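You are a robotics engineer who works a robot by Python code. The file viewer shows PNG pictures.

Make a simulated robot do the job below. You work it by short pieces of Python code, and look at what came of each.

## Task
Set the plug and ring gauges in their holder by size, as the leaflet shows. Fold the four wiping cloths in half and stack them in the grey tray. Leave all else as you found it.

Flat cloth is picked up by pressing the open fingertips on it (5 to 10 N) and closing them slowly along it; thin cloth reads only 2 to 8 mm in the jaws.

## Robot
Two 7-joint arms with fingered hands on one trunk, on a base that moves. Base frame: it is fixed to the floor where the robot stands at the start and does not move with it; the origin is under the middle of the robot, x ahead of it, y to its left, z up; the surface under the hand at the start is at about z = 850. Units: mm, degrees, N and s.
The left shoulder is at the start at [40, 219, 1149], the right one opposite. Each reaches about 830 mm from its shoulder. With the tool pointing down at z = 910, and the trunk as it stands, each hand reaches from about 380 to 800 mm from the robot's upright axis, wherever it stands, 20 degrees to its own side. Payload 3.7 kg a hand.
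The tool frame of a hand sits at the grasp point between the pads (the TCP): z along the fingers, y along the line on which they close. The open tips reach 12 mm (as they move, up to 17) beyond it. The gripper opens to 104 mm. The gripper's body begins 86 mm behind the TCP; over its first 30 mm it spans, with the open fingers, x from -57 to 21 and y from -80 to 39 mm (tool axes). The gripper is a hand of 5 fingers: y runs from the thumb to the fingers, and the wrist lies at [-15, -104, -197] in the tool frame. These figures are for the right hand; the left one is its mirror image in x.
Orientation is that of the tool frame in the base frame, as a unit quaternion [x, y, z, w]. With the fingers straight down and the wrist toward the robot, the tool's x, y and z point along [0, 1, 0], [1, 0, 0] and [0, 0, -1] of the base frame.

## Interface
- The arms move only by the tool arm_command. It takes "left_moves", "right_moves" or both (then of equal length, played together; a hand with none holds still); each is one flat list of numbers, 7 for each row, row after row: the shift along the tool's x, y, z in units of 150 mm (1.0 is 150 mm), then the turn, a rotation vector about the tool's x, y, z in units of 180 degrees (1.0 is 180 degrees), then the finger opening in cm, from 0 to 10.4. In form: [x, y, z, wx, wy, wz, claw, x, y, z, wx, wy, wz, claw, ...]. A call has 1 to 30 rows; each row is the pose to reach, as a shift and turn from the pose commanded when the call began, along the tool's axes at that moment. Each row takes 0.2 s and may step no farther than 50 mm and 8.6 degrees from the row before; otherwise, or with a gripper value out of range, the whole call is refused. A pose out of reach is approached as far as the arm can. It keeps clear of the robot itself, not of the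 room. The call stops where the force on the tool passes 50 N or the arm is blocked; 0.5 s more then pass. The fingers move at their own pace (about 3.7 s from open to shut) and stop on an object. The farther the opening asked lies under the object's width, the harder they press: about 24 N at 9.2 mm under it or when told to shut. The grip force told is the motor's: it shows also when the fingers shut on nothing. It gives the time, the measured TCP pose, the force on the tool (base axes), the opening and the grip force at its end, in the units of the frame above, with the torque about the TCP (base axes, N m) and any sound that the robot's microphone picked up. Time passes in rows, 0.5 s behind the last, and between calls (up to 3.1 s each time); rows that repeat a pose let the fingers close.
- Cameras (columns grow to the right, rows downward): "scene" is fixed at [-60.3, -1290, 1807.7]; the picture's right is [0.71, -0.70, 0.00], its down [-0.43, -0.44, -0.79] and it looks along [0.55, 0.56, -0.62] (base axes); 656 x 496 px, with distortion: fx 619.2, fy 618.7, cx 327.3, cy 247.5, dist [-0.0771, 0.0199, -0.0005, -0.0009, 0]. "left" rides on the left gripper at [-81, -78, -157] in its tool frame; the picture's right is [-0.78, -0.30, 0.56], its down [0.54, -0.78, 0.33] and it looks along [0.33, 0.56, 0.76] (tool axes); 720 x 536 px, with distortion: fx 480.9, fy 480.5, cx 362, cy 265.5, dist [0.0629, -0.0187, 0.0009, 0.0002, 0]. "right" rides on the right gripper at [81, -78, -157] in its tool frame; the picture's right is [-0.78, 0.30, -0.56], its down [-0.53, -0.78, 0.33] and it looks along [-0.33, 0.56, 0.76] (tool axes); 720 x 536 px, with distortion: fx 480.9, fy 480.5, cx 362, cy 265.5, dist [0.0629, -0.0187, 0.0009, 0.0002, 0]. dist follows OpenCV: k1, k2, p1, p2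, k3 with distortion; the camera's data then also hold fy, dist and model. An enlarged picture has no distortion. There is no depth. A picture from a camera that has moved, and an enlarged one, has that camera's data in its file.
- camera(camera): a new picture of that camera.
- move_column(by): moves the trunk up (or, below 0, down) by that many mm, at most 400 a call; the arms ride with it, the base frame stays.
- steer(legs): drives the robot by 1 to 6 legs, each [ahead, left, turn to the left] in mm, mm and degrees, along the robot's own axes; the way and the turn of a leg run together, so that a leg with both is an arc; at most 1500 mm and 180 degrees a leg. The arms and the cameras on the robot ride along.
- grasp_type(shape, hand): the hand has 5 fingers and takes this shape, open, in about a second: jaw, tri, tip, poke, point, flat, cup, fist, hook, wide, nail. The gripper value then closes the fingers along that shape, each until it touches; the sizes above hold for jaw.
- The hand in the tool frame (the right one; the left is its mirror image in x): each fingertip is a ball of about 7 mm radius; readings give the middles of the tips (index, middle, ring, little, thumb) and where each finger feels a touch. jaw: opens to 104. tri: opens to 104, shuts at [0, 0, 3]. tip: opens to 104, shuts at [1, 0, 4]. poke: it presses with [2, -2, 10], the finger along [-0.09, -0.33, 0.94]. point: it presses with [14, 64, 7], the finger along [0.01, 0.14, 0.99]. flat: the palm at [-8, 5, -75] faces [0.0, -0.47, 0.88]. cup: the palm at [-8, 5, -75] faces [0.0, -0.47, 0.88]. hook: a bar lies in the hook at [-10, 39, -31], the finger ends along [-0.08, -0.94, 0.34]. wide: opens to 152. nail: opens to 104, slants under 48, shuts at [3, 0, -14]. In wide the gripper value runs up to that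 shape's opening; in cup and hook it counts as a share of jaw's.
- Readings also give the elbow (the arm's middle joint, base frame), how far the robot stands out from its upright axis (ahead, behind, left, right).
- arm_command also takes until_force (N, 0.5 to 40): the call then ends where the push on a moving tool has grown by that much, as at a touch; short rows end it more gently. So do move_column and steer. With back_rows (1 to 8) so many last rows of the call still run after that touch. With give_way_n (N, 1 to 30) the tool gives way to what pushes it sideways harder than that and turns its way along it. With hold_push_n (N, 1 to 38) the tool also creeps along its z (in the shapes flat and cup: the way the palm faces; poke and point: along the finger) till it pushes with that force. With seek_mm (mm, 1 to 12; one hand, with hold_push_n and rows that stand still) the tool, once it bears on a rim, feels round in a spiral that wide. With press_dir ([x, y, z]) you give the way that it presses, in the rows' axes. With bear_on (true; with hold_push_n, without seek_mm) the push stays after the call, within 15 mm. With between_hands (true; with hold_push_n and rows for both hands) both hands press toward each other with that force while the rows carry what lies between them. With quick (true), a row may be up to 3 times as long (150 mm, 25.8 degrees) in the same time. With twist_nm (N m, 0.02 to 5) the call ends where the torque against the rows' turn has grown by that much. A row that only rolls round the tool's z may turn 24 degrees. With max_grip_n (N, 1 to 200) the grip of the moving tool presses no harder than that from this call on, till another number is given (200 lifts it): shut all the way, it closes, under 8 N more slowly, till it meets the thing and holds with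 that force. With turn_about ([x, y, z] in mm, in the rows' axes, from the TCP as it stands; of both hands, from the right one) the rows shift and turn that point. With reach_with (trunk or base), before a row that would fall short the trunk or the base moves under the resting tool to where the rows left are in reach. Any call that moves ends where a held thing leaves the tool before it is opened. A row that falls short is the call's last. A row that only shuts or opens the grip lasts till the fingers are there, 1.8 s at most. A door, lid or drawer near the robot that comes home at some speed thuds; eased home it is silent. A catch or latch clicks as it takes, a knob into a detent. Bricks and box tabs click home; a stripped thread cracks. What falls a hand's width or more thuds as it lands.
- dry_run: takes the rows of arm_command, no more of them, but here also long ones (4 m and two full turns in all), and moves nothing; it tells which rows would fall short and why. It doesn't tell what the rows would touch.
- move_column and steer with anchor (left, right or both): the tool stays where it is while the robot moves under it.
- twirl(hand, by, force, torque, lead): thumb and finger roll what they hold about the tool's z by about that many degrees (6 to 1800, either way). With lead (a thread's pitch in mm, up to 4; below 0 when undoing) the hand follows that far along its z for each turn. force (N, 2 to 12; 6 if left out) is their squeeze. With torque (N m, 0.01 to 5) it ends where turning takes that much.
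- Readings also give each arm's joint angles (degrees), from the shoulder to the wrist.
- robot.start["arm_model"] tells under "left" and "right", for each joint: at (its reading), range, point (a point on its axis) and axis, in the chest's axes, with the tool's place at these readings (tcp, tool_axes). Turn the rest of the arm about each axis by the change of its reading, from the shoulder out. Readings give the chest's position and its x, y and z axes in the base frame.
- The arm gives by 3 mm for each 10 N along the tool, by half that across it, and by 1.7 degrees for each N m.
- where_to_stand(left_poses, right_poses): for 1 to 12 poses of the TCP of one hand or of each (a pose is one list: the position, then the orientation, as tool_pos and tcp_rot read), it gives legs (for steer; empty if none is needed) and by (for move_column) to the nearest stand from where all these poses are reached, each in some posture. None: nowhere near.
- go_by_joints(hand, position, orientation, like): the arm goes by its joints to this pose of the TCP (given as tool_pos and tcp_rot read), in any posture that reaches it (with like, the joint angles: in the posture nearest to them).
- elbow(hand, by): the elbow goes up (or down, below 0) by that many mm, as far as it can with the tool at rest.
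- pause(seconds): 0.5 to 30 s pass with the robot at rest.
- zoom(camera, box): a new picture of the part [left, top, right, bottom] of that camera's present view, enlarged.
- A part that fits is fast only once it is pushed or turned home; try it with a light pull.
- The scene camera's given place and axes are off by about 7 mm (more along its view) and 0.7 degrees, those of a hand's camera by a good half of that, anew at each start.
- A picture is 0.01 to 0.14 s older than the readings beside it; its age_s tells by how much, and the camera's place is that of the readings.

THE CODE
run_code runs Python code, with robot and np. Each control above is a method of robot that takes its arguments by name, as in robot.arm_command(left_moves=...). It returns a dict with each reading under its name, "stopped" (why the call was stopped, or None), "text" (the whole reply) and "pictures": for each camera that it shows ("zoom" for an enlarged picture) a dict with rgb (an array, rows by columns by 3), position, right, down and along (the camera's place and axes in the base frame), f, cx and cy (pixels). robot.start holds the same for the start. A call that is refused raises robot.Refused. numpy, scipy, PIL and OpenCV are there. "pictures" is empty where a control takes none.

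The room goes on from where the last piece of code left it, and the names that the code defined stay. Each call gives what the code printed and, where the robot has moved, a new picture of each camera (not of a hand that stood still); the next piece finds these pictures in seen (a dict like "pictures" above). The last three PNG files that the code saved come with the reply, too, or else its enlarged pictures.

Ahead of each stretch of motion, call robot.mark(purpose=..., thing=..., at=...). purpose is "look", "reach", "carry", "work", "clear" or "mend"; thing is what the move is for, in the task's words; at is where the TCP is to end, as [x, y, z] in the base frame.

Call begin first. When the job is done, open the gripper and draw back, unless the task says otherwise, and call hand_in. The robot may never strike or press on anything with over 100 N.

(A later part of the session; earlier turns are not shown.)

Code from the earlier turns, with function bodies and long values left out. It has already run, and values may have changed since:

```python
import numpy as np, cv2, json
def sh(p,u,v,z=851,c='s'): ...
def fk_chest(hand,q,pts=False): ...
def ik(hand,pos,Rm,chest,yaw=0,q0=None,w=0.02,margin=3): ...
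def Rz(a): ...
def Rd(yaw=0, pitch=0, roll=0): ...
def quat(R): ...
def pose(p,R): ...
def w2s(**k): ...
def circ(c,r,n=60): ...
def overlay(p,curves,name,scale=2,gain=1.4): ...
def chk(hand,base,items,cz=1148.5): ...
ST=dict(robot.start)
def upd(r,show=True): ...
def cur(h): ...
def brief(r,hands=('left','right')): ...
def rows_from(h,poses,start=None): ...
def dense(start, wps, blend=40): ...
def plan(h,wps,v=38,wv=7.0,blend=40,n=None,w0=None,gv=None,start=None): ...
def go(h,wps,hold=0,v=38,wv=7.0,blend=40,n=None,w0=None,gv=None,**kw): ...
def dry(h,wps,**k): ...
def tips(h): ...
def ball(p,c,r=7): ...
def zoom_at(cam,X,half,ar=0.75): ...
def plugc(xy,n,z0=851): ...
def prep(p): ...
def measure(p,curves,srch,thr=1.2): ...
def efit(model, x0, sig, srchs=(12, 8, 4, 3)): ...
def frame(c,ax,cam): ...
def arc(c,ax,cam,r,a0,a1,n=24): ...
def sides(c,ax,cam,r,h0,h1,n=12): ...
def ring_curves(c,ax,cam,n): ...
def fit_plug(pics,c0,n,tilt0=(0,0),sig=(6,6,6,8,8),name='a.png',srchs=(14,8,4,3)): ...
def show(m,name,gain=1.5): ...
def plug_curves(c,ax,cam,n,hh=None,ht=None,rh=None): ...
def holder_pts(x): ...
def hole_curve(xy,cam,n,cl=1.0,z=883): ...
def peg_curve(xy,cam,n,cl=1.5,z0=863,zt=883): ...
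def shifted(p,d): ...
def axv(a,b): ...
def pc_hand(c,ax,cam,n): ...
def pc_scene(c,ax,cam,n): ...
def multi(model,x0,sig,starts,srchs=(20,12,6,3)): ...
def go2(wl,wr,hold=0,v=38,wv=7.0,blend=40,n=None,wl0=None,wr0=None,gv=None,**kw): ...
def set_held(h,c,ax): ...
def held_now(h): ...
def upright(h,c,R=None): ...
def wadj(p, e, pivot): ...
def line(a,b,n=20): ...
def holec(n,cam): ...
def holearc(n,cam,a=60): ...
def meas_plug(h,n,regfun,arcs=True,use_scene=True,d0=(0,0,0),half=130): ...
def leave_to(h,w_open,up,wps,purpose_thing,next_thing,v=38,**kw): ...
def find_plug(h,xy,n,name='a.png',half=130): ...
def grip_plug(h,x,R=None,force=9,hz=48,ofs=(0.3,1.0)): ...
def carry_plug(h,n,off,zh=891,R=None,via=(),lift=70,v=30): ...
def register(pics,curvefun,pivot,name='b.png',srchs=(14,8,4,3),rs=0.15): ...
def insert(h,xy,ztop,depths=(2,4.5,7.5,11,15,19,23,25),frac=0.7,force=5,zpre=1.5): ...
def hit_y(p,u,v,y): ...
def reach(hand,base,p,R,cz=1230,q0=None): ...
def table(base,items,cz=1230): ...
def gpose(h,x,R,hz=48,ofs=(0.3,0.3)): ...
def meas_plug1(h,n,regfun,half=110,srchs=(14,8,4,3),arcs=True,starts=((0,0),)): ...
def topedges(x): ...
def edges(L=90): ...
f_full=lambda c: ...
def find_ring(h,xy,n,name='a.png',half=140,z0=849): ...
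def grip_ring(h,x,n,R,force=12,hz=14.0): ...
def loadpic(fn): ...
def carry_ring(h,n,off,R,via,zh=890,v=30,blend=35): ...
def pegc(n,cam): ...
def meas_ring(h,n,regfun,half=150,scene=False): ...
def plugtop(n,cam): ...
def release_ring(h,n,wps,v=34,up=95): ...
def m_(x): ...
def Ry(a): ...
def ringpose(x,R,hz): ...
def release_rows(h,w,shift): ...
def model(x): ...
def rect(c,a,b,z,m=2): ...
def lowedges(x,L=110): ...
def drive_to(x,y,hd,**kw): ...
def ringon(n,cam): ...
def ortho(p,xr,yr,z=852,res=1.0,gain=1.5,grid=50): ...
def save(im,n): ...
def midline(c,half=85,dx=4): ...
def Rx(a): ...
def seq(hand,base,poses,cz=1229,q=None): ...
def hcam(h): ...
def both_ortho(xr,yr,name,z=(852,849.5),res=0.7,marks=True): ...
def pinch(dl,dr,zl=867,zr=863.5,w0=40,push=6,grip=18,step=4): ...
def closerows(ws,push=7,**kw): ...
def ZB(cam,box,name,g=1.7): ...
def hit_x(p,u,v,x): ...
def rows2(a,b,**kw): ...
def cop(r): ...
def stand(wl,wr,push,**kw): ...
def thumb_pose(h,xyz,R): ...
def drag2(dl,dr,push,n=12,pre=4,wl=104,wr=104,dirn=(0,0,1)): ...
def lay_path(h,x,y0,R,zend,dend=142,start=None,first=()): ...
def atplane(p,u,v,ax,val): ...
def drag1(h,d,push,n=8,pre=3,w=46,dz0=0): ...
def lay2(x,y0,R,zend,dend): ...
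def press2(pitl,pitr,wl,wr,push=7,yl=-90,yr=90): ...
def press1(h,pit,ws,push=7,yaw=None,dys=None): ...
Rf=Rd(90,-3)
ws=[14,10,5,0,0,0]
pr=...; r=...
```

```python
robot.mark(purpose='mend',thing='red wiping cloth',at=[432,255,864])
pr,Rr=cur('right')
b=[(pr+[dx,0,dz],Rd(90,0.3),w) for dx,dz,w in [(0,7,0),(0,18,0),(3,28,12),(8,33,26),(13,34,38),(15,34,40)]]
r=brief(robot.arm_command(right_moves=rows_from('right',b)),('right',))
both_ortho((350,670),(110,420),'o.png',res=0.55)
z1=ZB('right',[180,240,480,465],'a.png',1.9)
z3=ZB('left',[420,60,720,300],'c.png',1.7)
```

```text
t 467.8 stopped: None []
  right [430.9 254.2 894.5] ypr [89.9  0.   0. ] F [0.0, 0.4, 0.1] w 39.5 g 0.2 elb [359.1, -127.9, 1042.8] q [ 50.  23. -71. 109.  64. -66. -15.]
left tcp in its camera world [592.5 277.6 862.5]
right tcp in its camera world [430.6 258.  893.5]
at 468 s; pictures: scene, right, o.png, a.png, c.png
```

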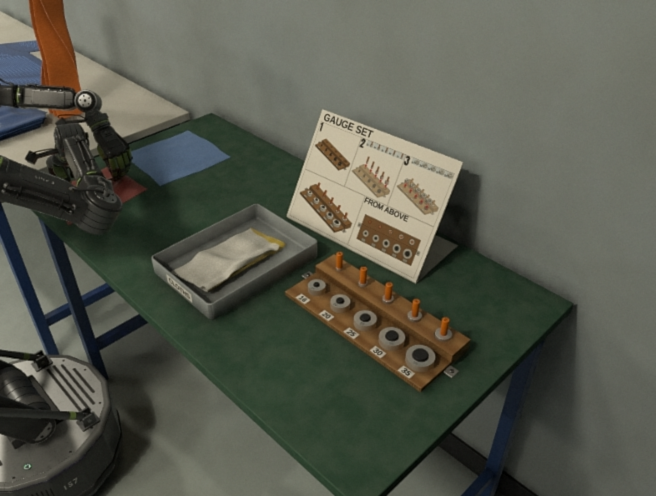

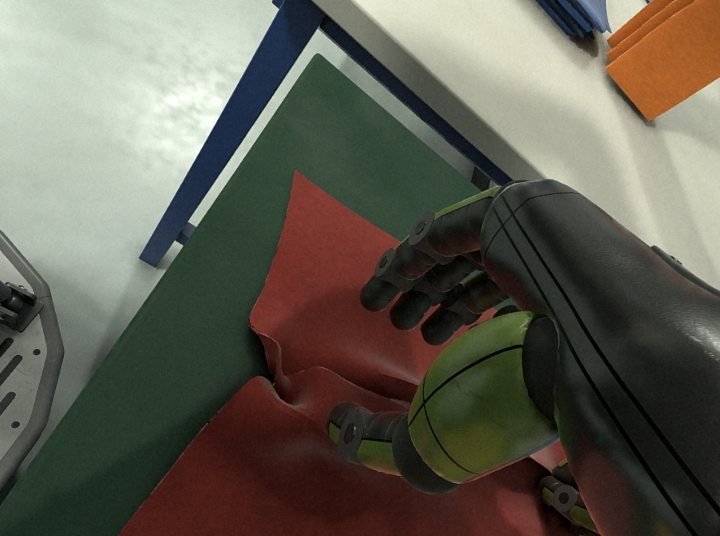

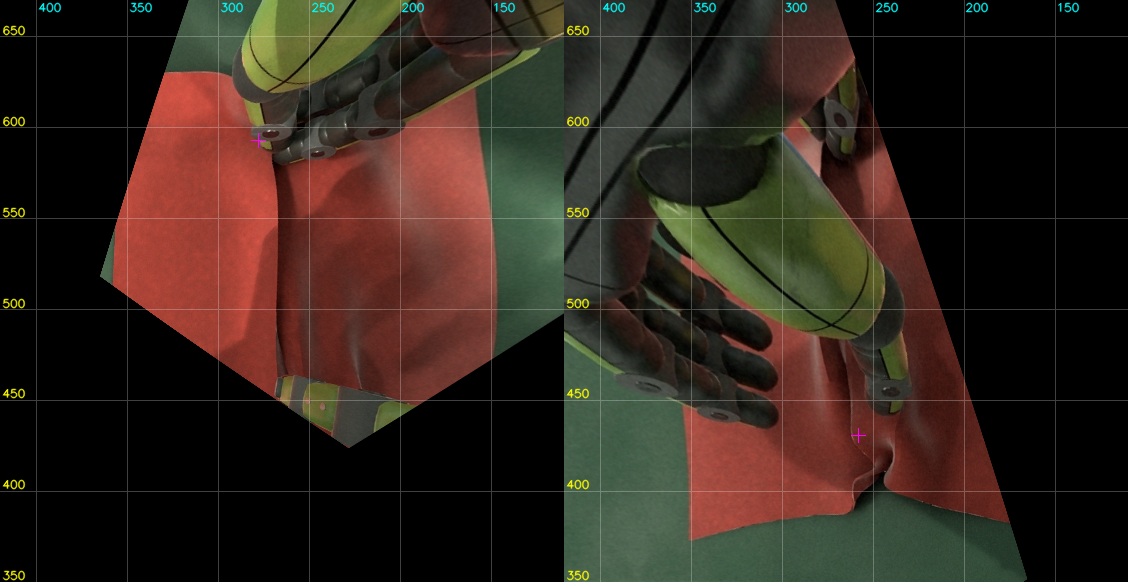

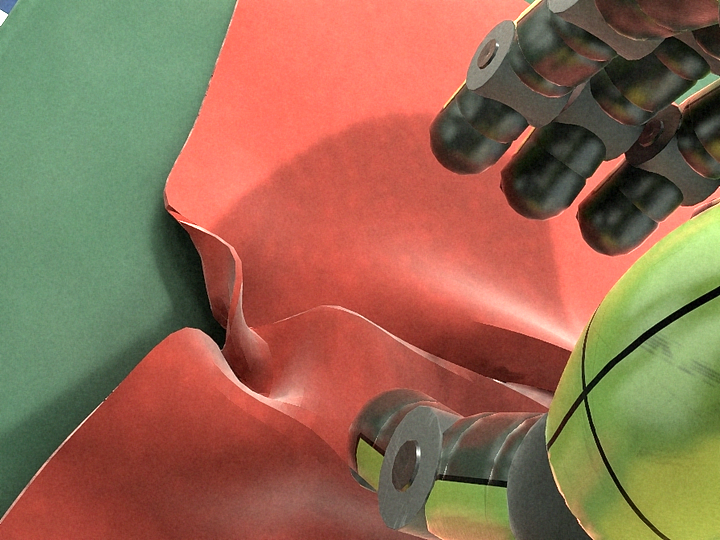

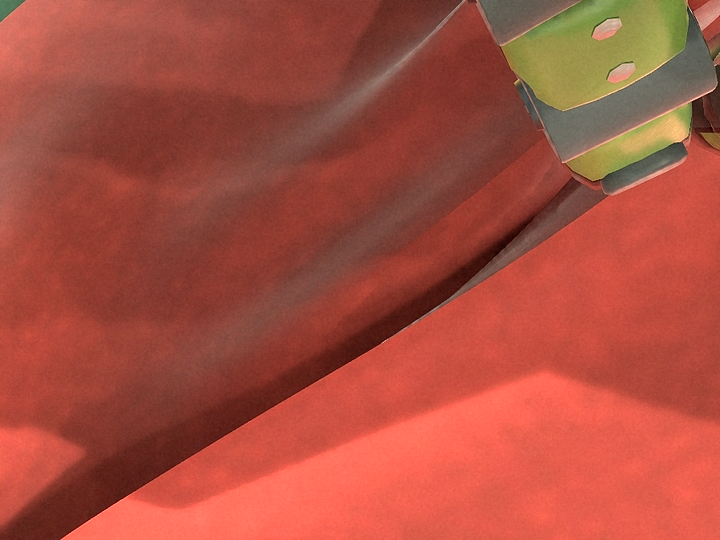

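```python
pr,_=cur('right')
r=go('right',[([416,175,888],Rf,40),([412,162,866],Rf,40)],v=20,blend=14)
r=drag1('right',(4,-58),3,n=12,pre=3,dz0=-2,w=40)
both_ortho((350,670),(80,390),'o.png',res=0.55)
z1=ZB('right',[280,0,620,255],'a.png',1.9)
```

```text
t 469.8 stopped: None []
  right [412.  161.8 866.4] ypr [90.3  2.7 -0.1] F [0.3, 0.0, 0.2] w 39.5 g 0.1 elb [313.1, -203.9, 1051.9] q [ 45.  39. -70. 118.  67. -64. -22.]
t 473.5 stopped: None []
  right [415.4 103.9 864.4] ypr [90.3  2.6 -0.1] F [-0.1, 2.4, 2.7] w 40.6 g 0.0 elb [283.9, -247.0, 1073.0] q [ 44.  49. -68. 119.  74. -60. -31.]
left tcp in its camera world [591.9 277.6 862.3]
right tcp in its camera world [415.1 107.6 863.2]
at 473 s; pictures: scene, right, o.png, a.png
```

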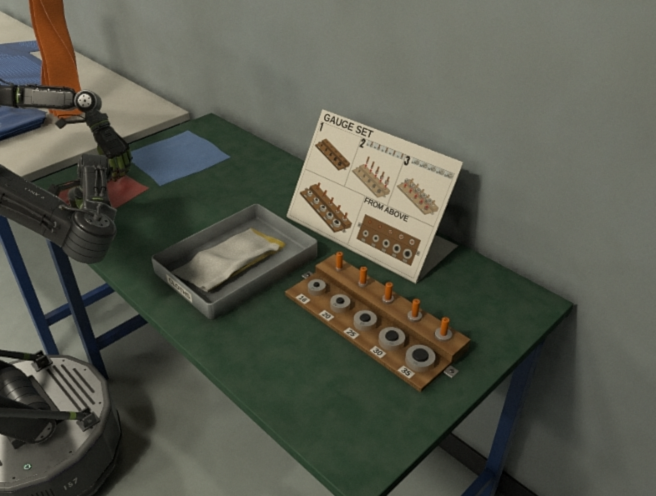

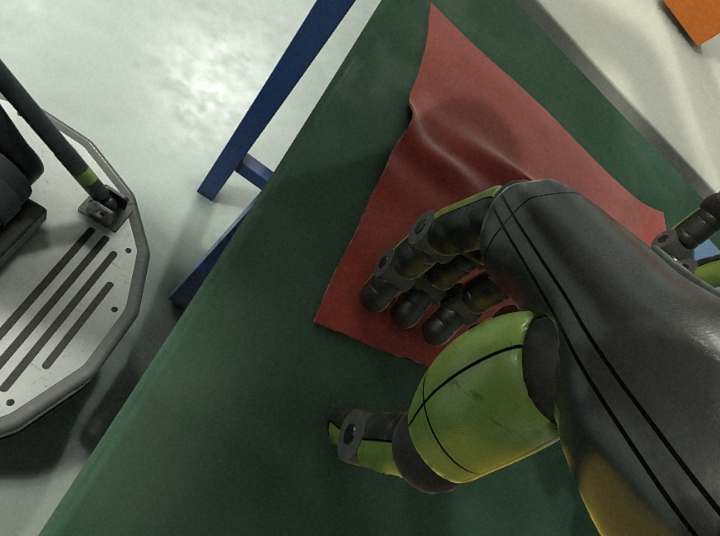

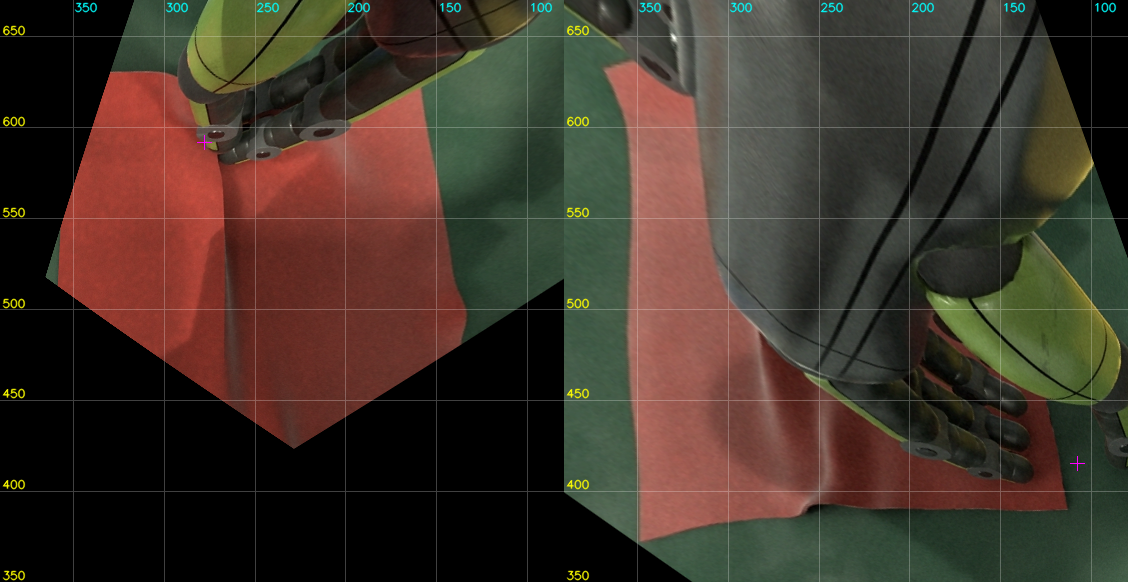

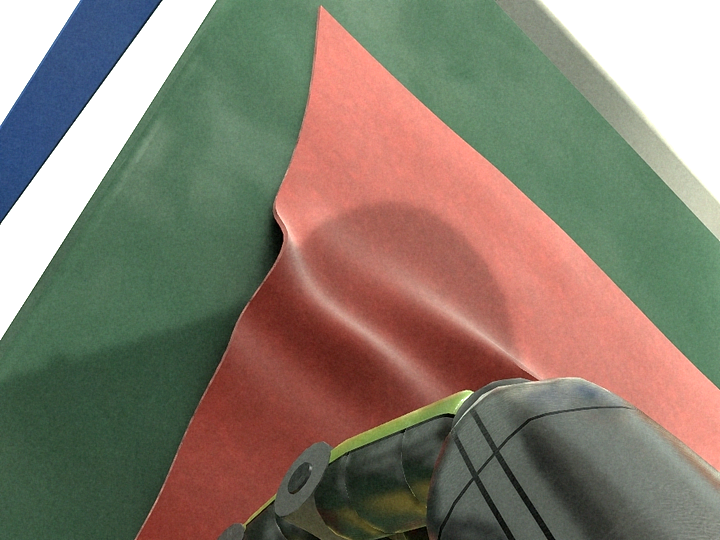

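```python
pr,_=cur('right')
r=go('right',[(pr+[0,2,22],Rf,40),([424,190,895],Rd(90,-1),37),([428,232,890],Rd(90,0.2),36),([428,234,865],Rd(90,0.2),36)],v=22,blend=15)
both_ortho((350,670),(110,420),'a.png',res=0.55)
M0={h:np.array(ST[h+'_moment']) for h in ('left','right')}
ws=[36]*4+[32,28,24,20,20]
r=press1('right',[0.2,0.2,0.2,0.2,0.3,0.5,0.8,1.2,1.2],ws,push=6)
cop(r)
both_ortho((350,670),(110,420),'o.png',res=0.55)
z1=ZB('right',[220,260,460,440],'c.png',2.0)
```

```text
t 476.0 stopped: None []
  right [428.2 234.7 863.5] ypr [89.9 -0.2  0.3] F [0.2, 0.4, 0.6] w 34.4 g 0.1 elb [341.0, -144.8, 1033.0] q [ 46.  26. -72. 109.  64. -63. -19.]
left tcp in its camera world [592.  277.6 862.3]
right tcp in its camera world [427.9 238.5 862.5]
t 478.3 stopped: None []
  right [429.  236.  861.2] ypr [90.  -1.3 -0.5] F [-0.4, 1.8, 6.8] w 14.0 g 2.5 elb [336.9, -146.8, 1031.1] q [ 46.  27. -71. 109.  64. -61. -20.]
left Fz 1.9 centre of pressure in tool x,y [-16.  16.] tips [[-6.5, 11.9, 4.7], [10.8, 6.6, 2.7], [-3.4, 4.0, -2.2]]
right Fz 6.8 centre of pressure in tool x,y [-1. 15.] tips [[5.4, 11.7, 2.8], [-11.3, 13.3, 2.6], [1.3, -6.6, 0.9]]
left tcp in its camera world [591.7 277.8 862.3]
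right tcp in its camera world [428.7 239.8 860.3]
at 478 s; pictures: scene, right, a.png, o.png, c.png
```

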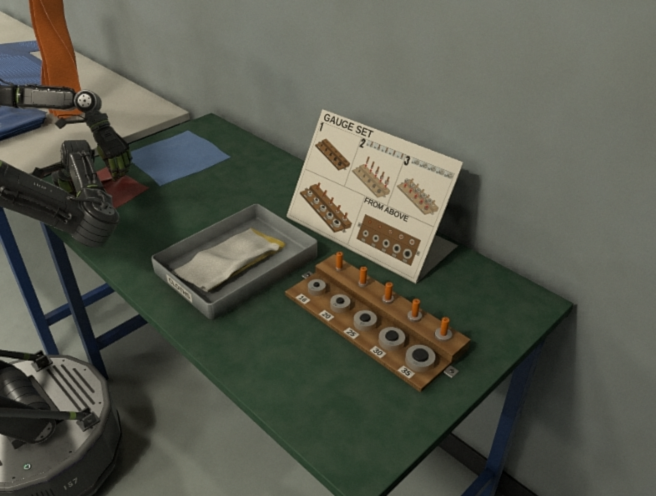

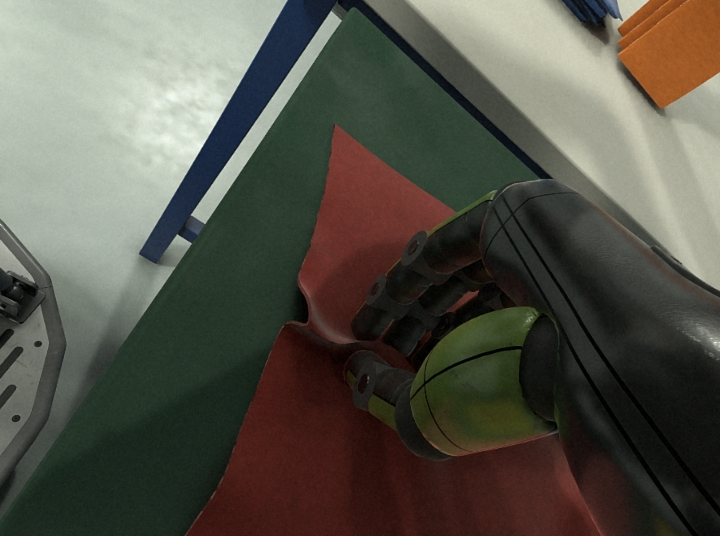

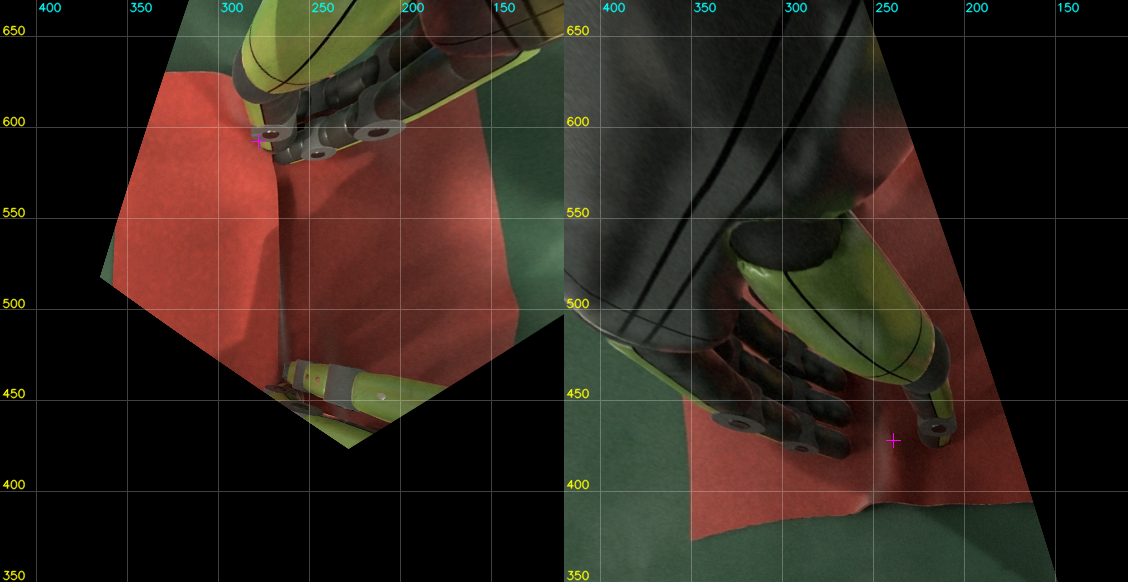

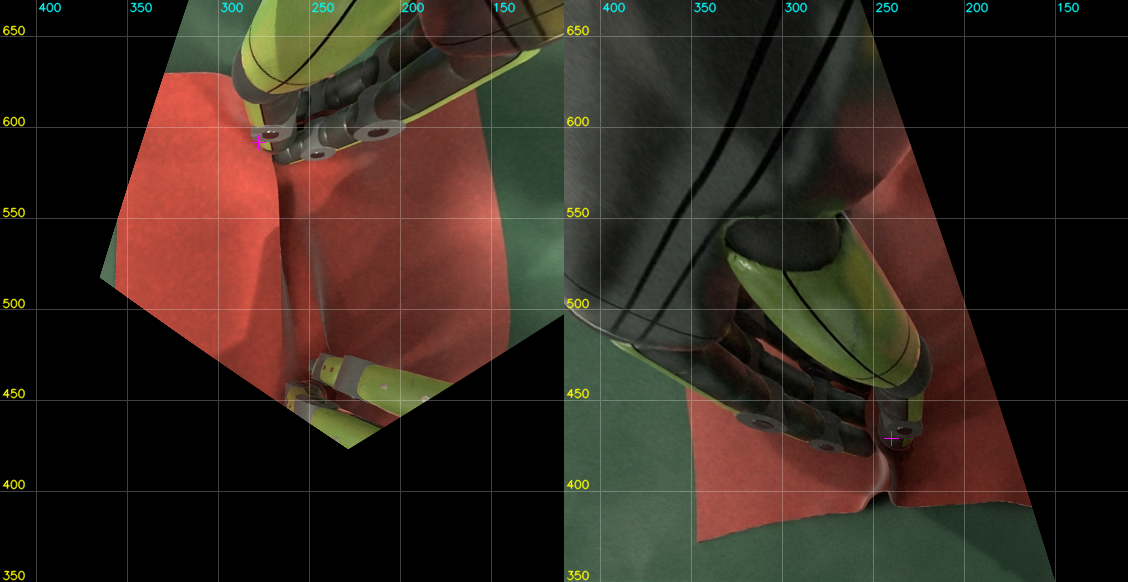

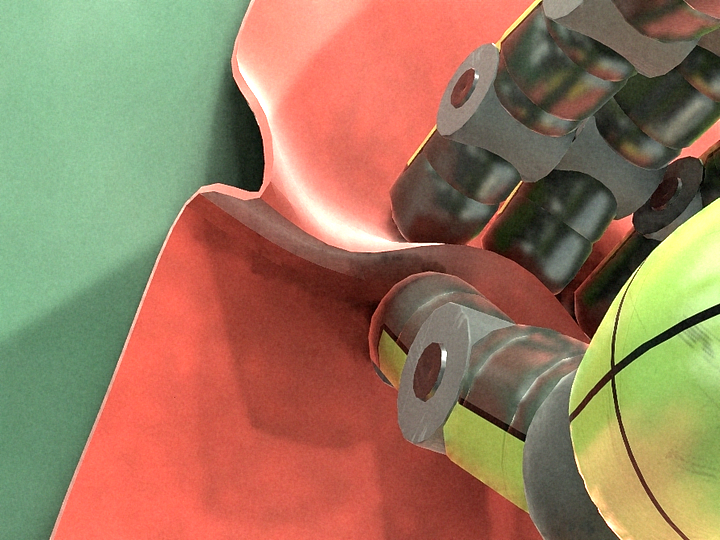

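```python
ws=[14,12,8,4,0,0,0]
r=press1('right',[3,4,4.5,5,5,5,5],ws,push=6)
print(r['right_fingertips'])
both_ortho((350,670),(110,420),'o.png',res=0.55)
z1=ZB('right',[220,260,460,440],'c.png',2.0)
```

```text
t 480.2 stopped: None []
  right [429.6 233.9 861. ] ypr [90.  -4.8  0.1] F [0.3, -1.9, 7.0] w 6.2 g 23.4 elb [329.0, -156.0, 1027.8] q [ 44.  29. -70. 109.  66. -58. -24.]
[[6.9, 8.9, 3.2], [-11.2, 10.0, 2.6], [-28.2, 7.6, -0.1], [-42.3, 7.2, -12.6], [1.4, -3.9, 0.5]]
left tcp in its camera world [591.8 277.6 862.3]
right tcp in its camera world [429.3 237.8 860.3]
at 480 s; pictures: scene, right, o.png, c.png
```

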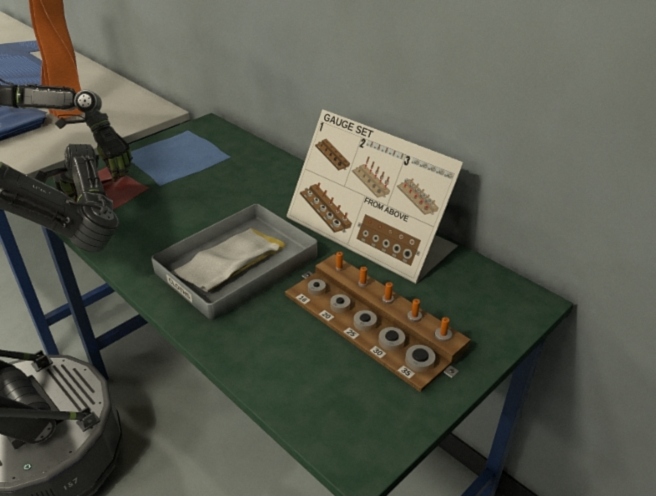

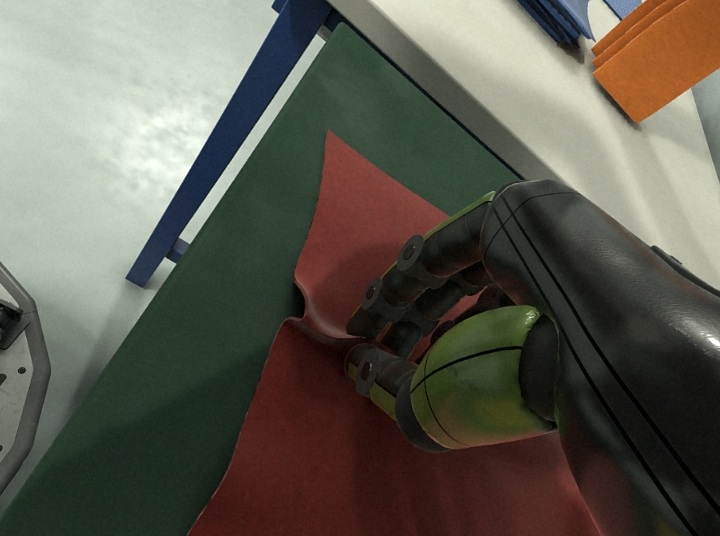

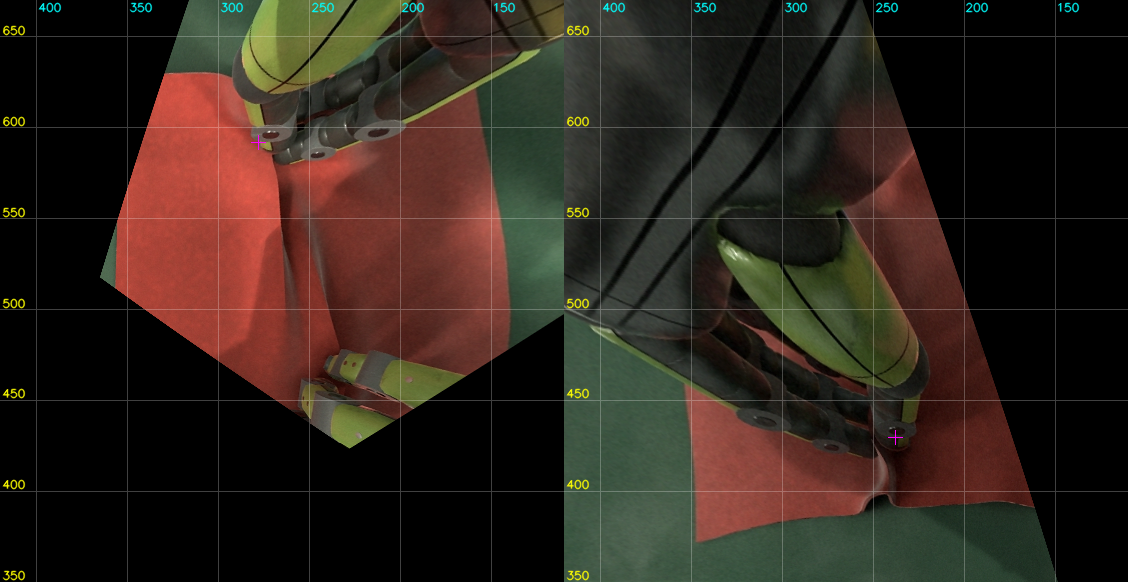

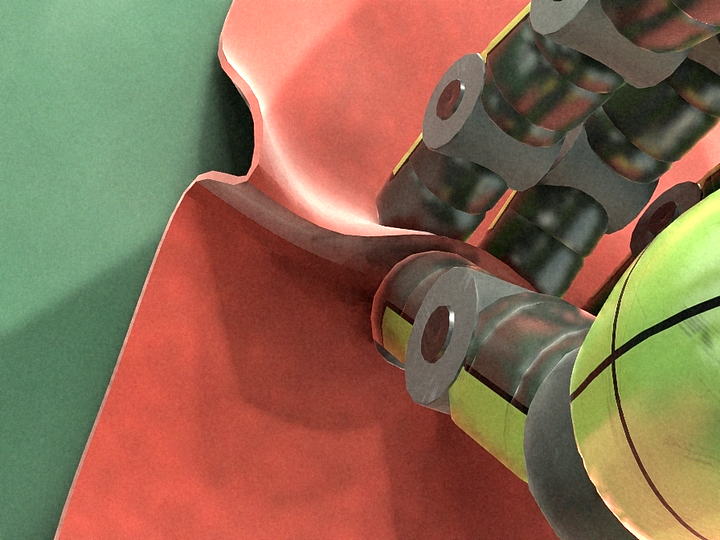

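```python
pl,_=cur('left')
ws=[8,14,20,26,32,38,44,44]
r=press1('left',[0.3]*len(ws),ws,push=3,dys=[0,0,0,0,0,0,0,0])
pl,_=cur('left')
r=go('left',[(pl+[0,-2,14],Rd(-90,0),40),(pl+[0,-12,26],Rd(-90,0),38)],v=12,blend=8,w0=44)
both_ortho((350,670),(110,420),'o.png',res=0.55)
z3=ZB('left',[300,120,720,450],'c.png',1.6)
z2=ZB('scene',[80,150,160,210],'b.png',2.0)
```

```text
t 483.1 stopped: None []
  left [594.8 276.3 862.6] ypr [-90.   -0.6   0. ] F [-0.4, -1.3, 3.2] w 46.2 g 3.7 elb [378.9, 561.9, 1103.0] q [ 62.  31. -76.  74.  99. -60. -59.]
t 485.2 stopped: None []
  left [594.4 265.8 887.4] ypr [-90.    0.3  -0.2] F [-0.1, 0.2, -0.2] w 37.0 g 0.1 elb [386.0, 559.8, 1114.0] q [ 65.  30. -76.  76.  98. -62. -54.]
left tcp in its camera world [591.7 265.8 886.2]
right tcp in its camera world [428.9 237.9 860.3]
at 485 s; pictures: scene, left, o.png, c.png, b.png
```

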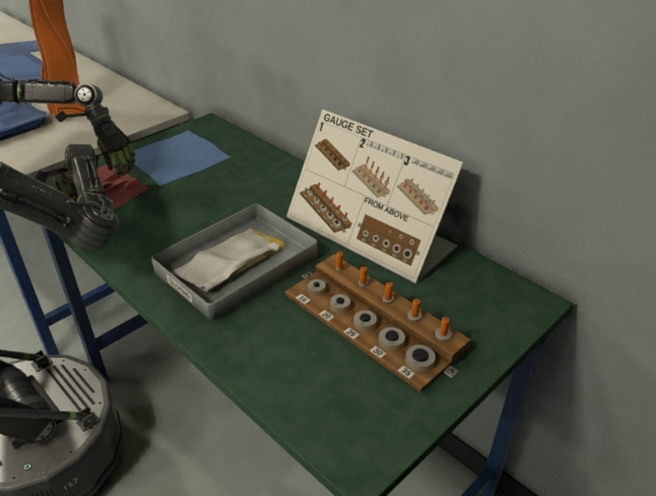

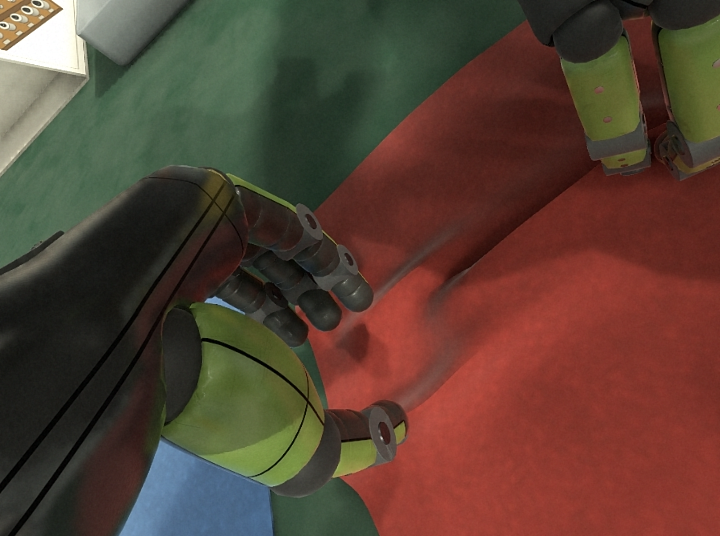

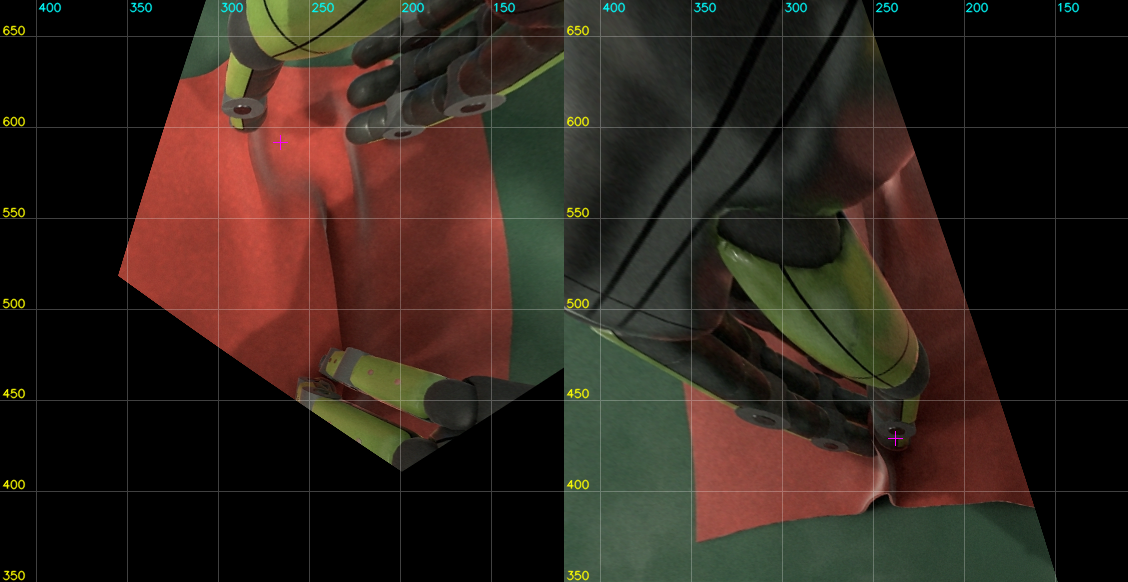

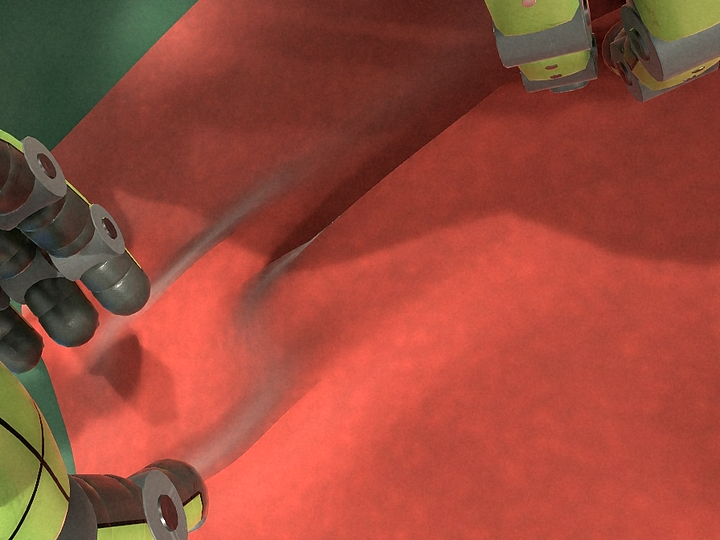

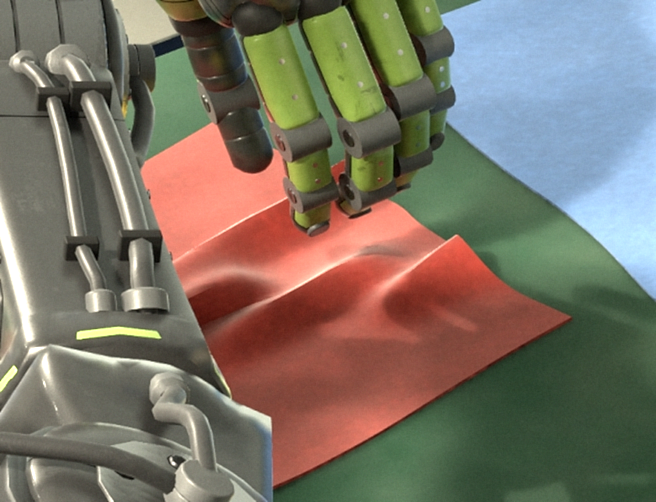

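```python
wps=[([590,260,878],Rd(-90,-0.2),41),([590,259.5,865],Rd(-90,-0.2),41)]
ps=plan('left',wps,10);t=robot.dry_run(left_moves=rows_from('left',ps))['text'];print(t)
if t.startswith('every row'):
    r=go('left',wps,v=10)
    M0={h:np.array(ST[h+'_moment']) for h in ('left','right')}
    ws=[41]*4+[38,35,32,32]
    r=press1('left',[-0.2]*len(ws),ws,push=6)
    cop(r)
    both_ortho((350,670),(110,420),'o.png',res=0.55)
    z3=ZB('left',[290,200,590,425],'c.png',1.6)
    z2=ZB('scene',[80,150,160,210],'b.png',2.0)
```

```text
every row is in reach
left fingertips at the last pose, as now bent (base frame): [[584.0, 233.0, 861.0], [601.0, 233.0, 861.0], [618.0, 232.0, 864.0], [632.0, 231.0, 877.0], [590.0, 286.0, 862.0]]
t 486.5 stopped: None []
  left [590.2 259.8 864.8] ypr [-90.    0.    0.1] F [0.0, -0.3, 0.1] w 40.3 g 0.1 elb [382.9, 554.9, 1102.0] q [ 62.  29. -76.  76.  96. -60. -55.]
t 488.8 stopped: None []
  left [590.9 256.9 862.4] ypr [-90.1  -0.2   0.3] F [-0.2, -2.5, 6.1] w 26.6 g 0.8 elb [383.1, 553.2, 1099.9] q [ 62.  29. -76.  75.  96. -59. -56.]
left Fz 5.2 centre of pressure in tool x,y [ 8. 40.] tips [[-6.4, 18.0, 3.7], [10.7, 22.5, 3.8], [-0.5, -17.1, 2.4]]
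right Fz 6.2 centre of pressure in tool x,y [2. 5.] tips [[6.2, 9.5, 3.5], [-11.2, 10.0, 2.6], [0.7, -4.4, 1.4]]
left tcp in its camera world [588.2 256.9 861.2]
right tcp in its camera world [428.8 237.8 860.3]
at 489 s; pictures: scene, left, o.png, c.png, b.png
```

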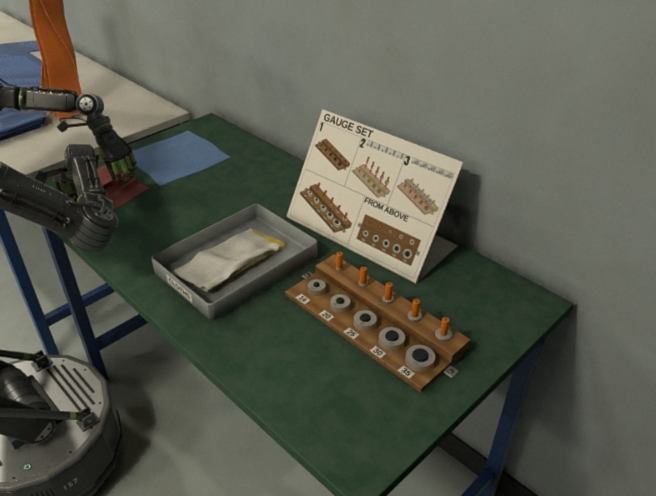

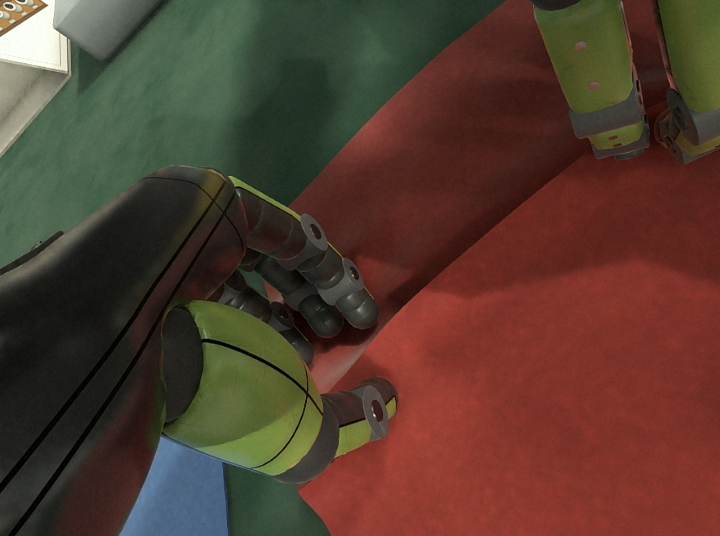

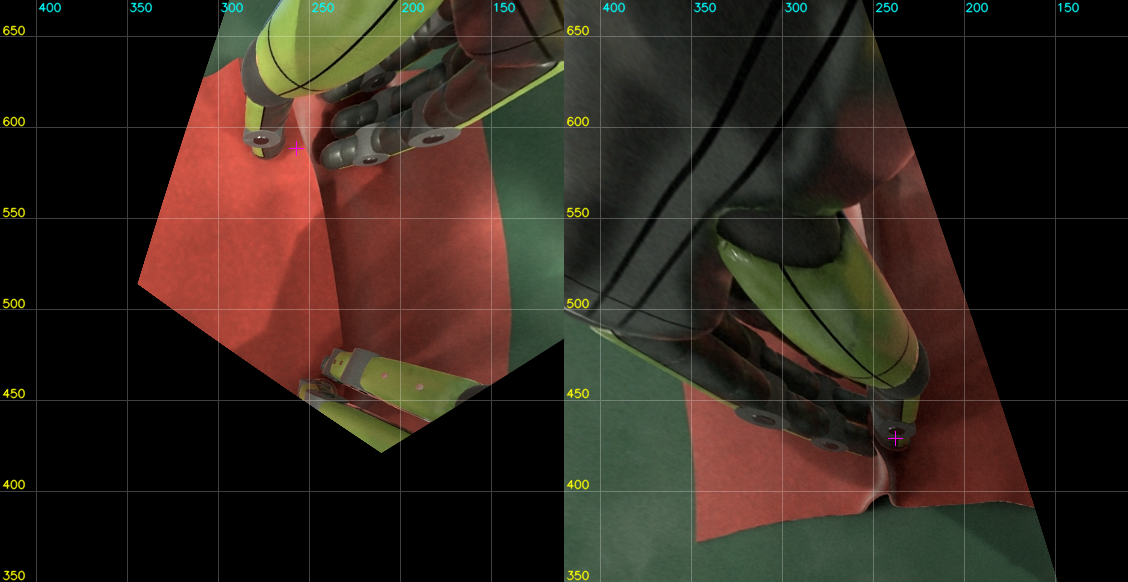

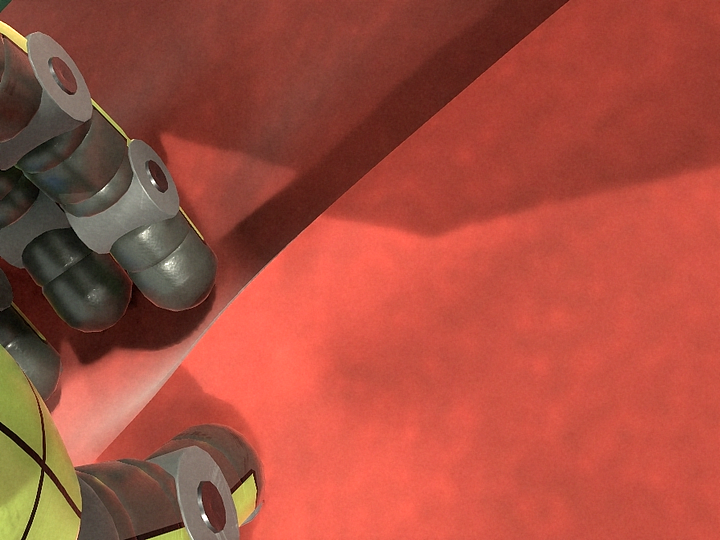

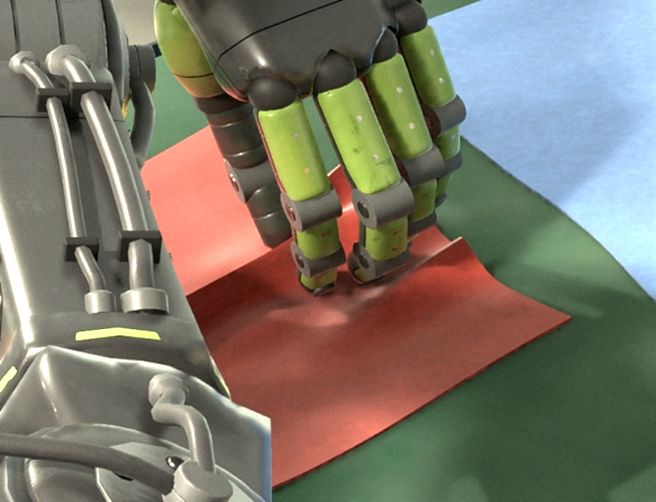

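```python
ws=[26,22,18,14,10,5,0,0,0]
r=press1('left',[0.6,1.2,1.8,2.8,3.8,4.5,4.5,4.5,4.5],ws,push=6,dys=[0,1,2,3,4,5,5,5,5])
print(r['left_fingertips'])
both_ortho((350,670),(110,420),'o.png',res=0.55)
z3=ZB('left',[290,200,590,425],'c.png',1.6)
```

```text
t 491.1 stopped: None []
  left [590.  262.5 861.7] ypr [-90.   -4.4  -0.1] F [-2.6, -1.0, 9.6] w 5.9 g 23.5 elb [375.0, 560.0, 1092.0] q [ 60.  30. -73.  74. 100. -59. -60.]
[[-4.6, 12.0, 4.4], [11.4, 9.4, 1.9], [27.9, 7.3, 1.7], [43.0, 8.4, -11.7], [0.3, 0.9, -1.4]]
left tcp in its camera world [587.3 262.4 860.5]
right tcp in its camera world [428.8 237.8 860.3]
at 491 s; pictures: scene, left, o.png, c.png
```

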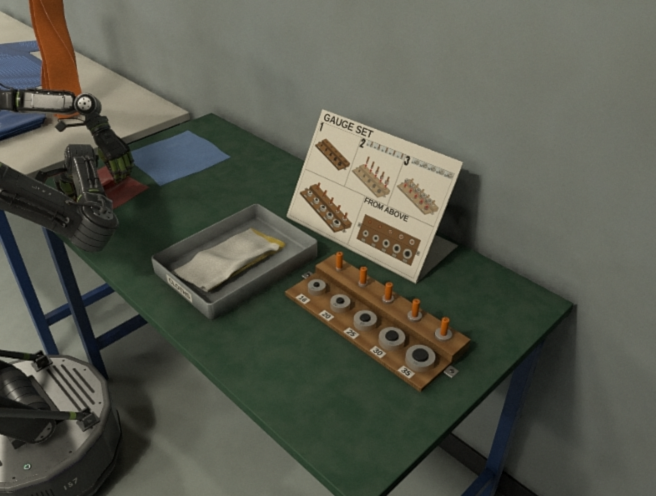

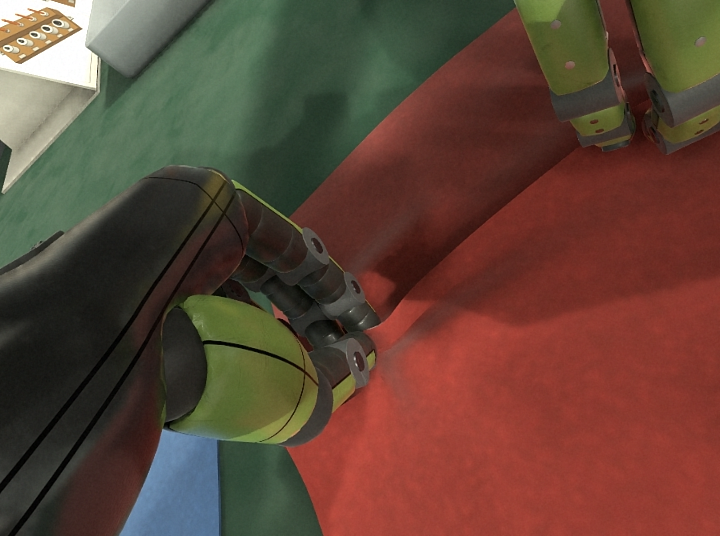

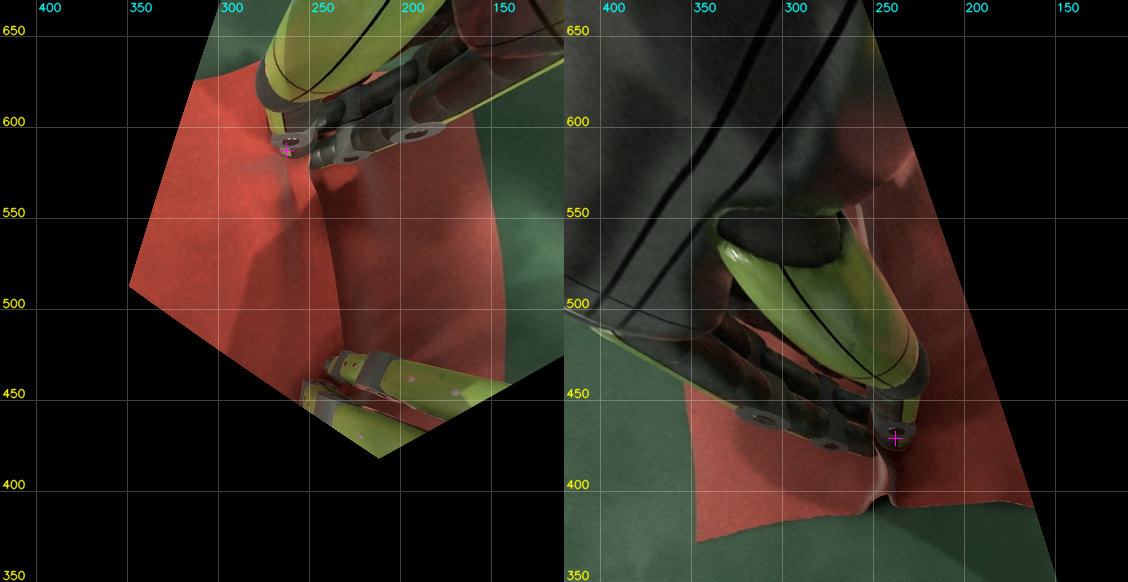

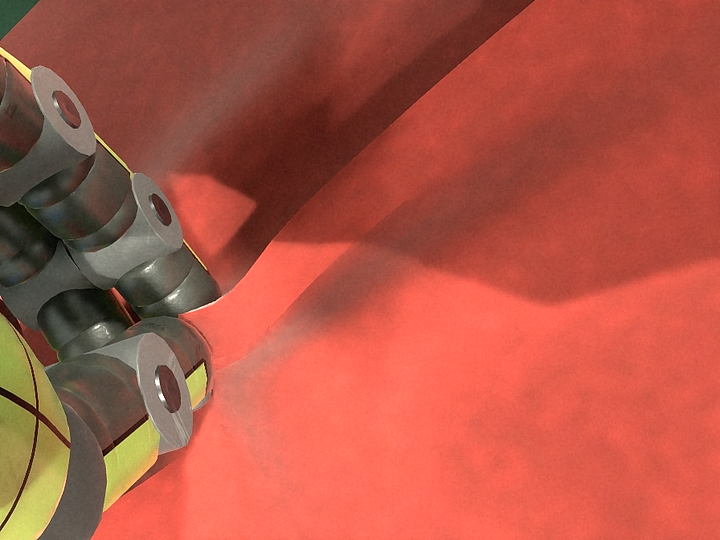

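```python
pl,_=cur('left');pr,_=cur('right')
robot.mark(purpose='work',thing='red wiping cloth',at=[float(pl[0]),float(pl[1]),1025])
RL0=Rd(-90,0.5);RR0=Rd(90,0.5)
zs=[865,870,878,888,900,914,930,947,965,983,1000,1013,1022,1025]
a=[];b=[]
for i,z in enumerate(zs):
    s=i/13;q=min(1,i/3)
    a.append((np.array([pl[0]-1.0*q,pl[1]-9*s,z]),Rd(-90,4.4-3.4*s),0));b.append((np.array([pr[0]+0.8*q-0.8*s,pr[1]+8*s,z]),Rd(90,4.8-3.8*s),0))
r=rows2(a,b)
print(r['left_fingertips'],r['right_fingertips'])
z2=ZB('scene',[40,90,200,210],'b.png',1.8)
z1=ZB('right',[150,250,630,536],'a.png',2.0)
z3=ZB('left',[300,140,720,520],'c.png',1.6)
```

```text
t 494.5 stopped: None []
  left [ 589.9  254.9 1020.1] ypr [-89.9  -0.6  -0. ] F [-2.3, -0.6, -0.1] w 3.9 g 24.2 elb [400.1, 569.1, 1169.8] q [ 76.  32. -71.  84. 102. -72. -42.]
  right [ 429.5  242.6 1021.8] ypr [89.9 -1.1  0.2] F [1.7, 0.4, -0.5] w 4.5 g 24.3 elb [392.9, -131.0, 1099.9] q [ 62.  23. -62. 117.  77. -77.  -6.]
[[-2.2, 11.4, 4.3], [11.8, 8.5, 2.0], [28.8, 4.5, 0.7], [43.1, 7.2, -12.4], [0.9, 1.6, -0.5]] [[2.6, 11.0, 4.9], [-10.0, 7.3, 2.6], [-28.4, 5.0, 0.4], [-42.8, 7.0, -12.2], [2.0, -3.4, 0.9]]
at 495 s; pictures: scene, right, left, b.png, a.png, c.png
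```

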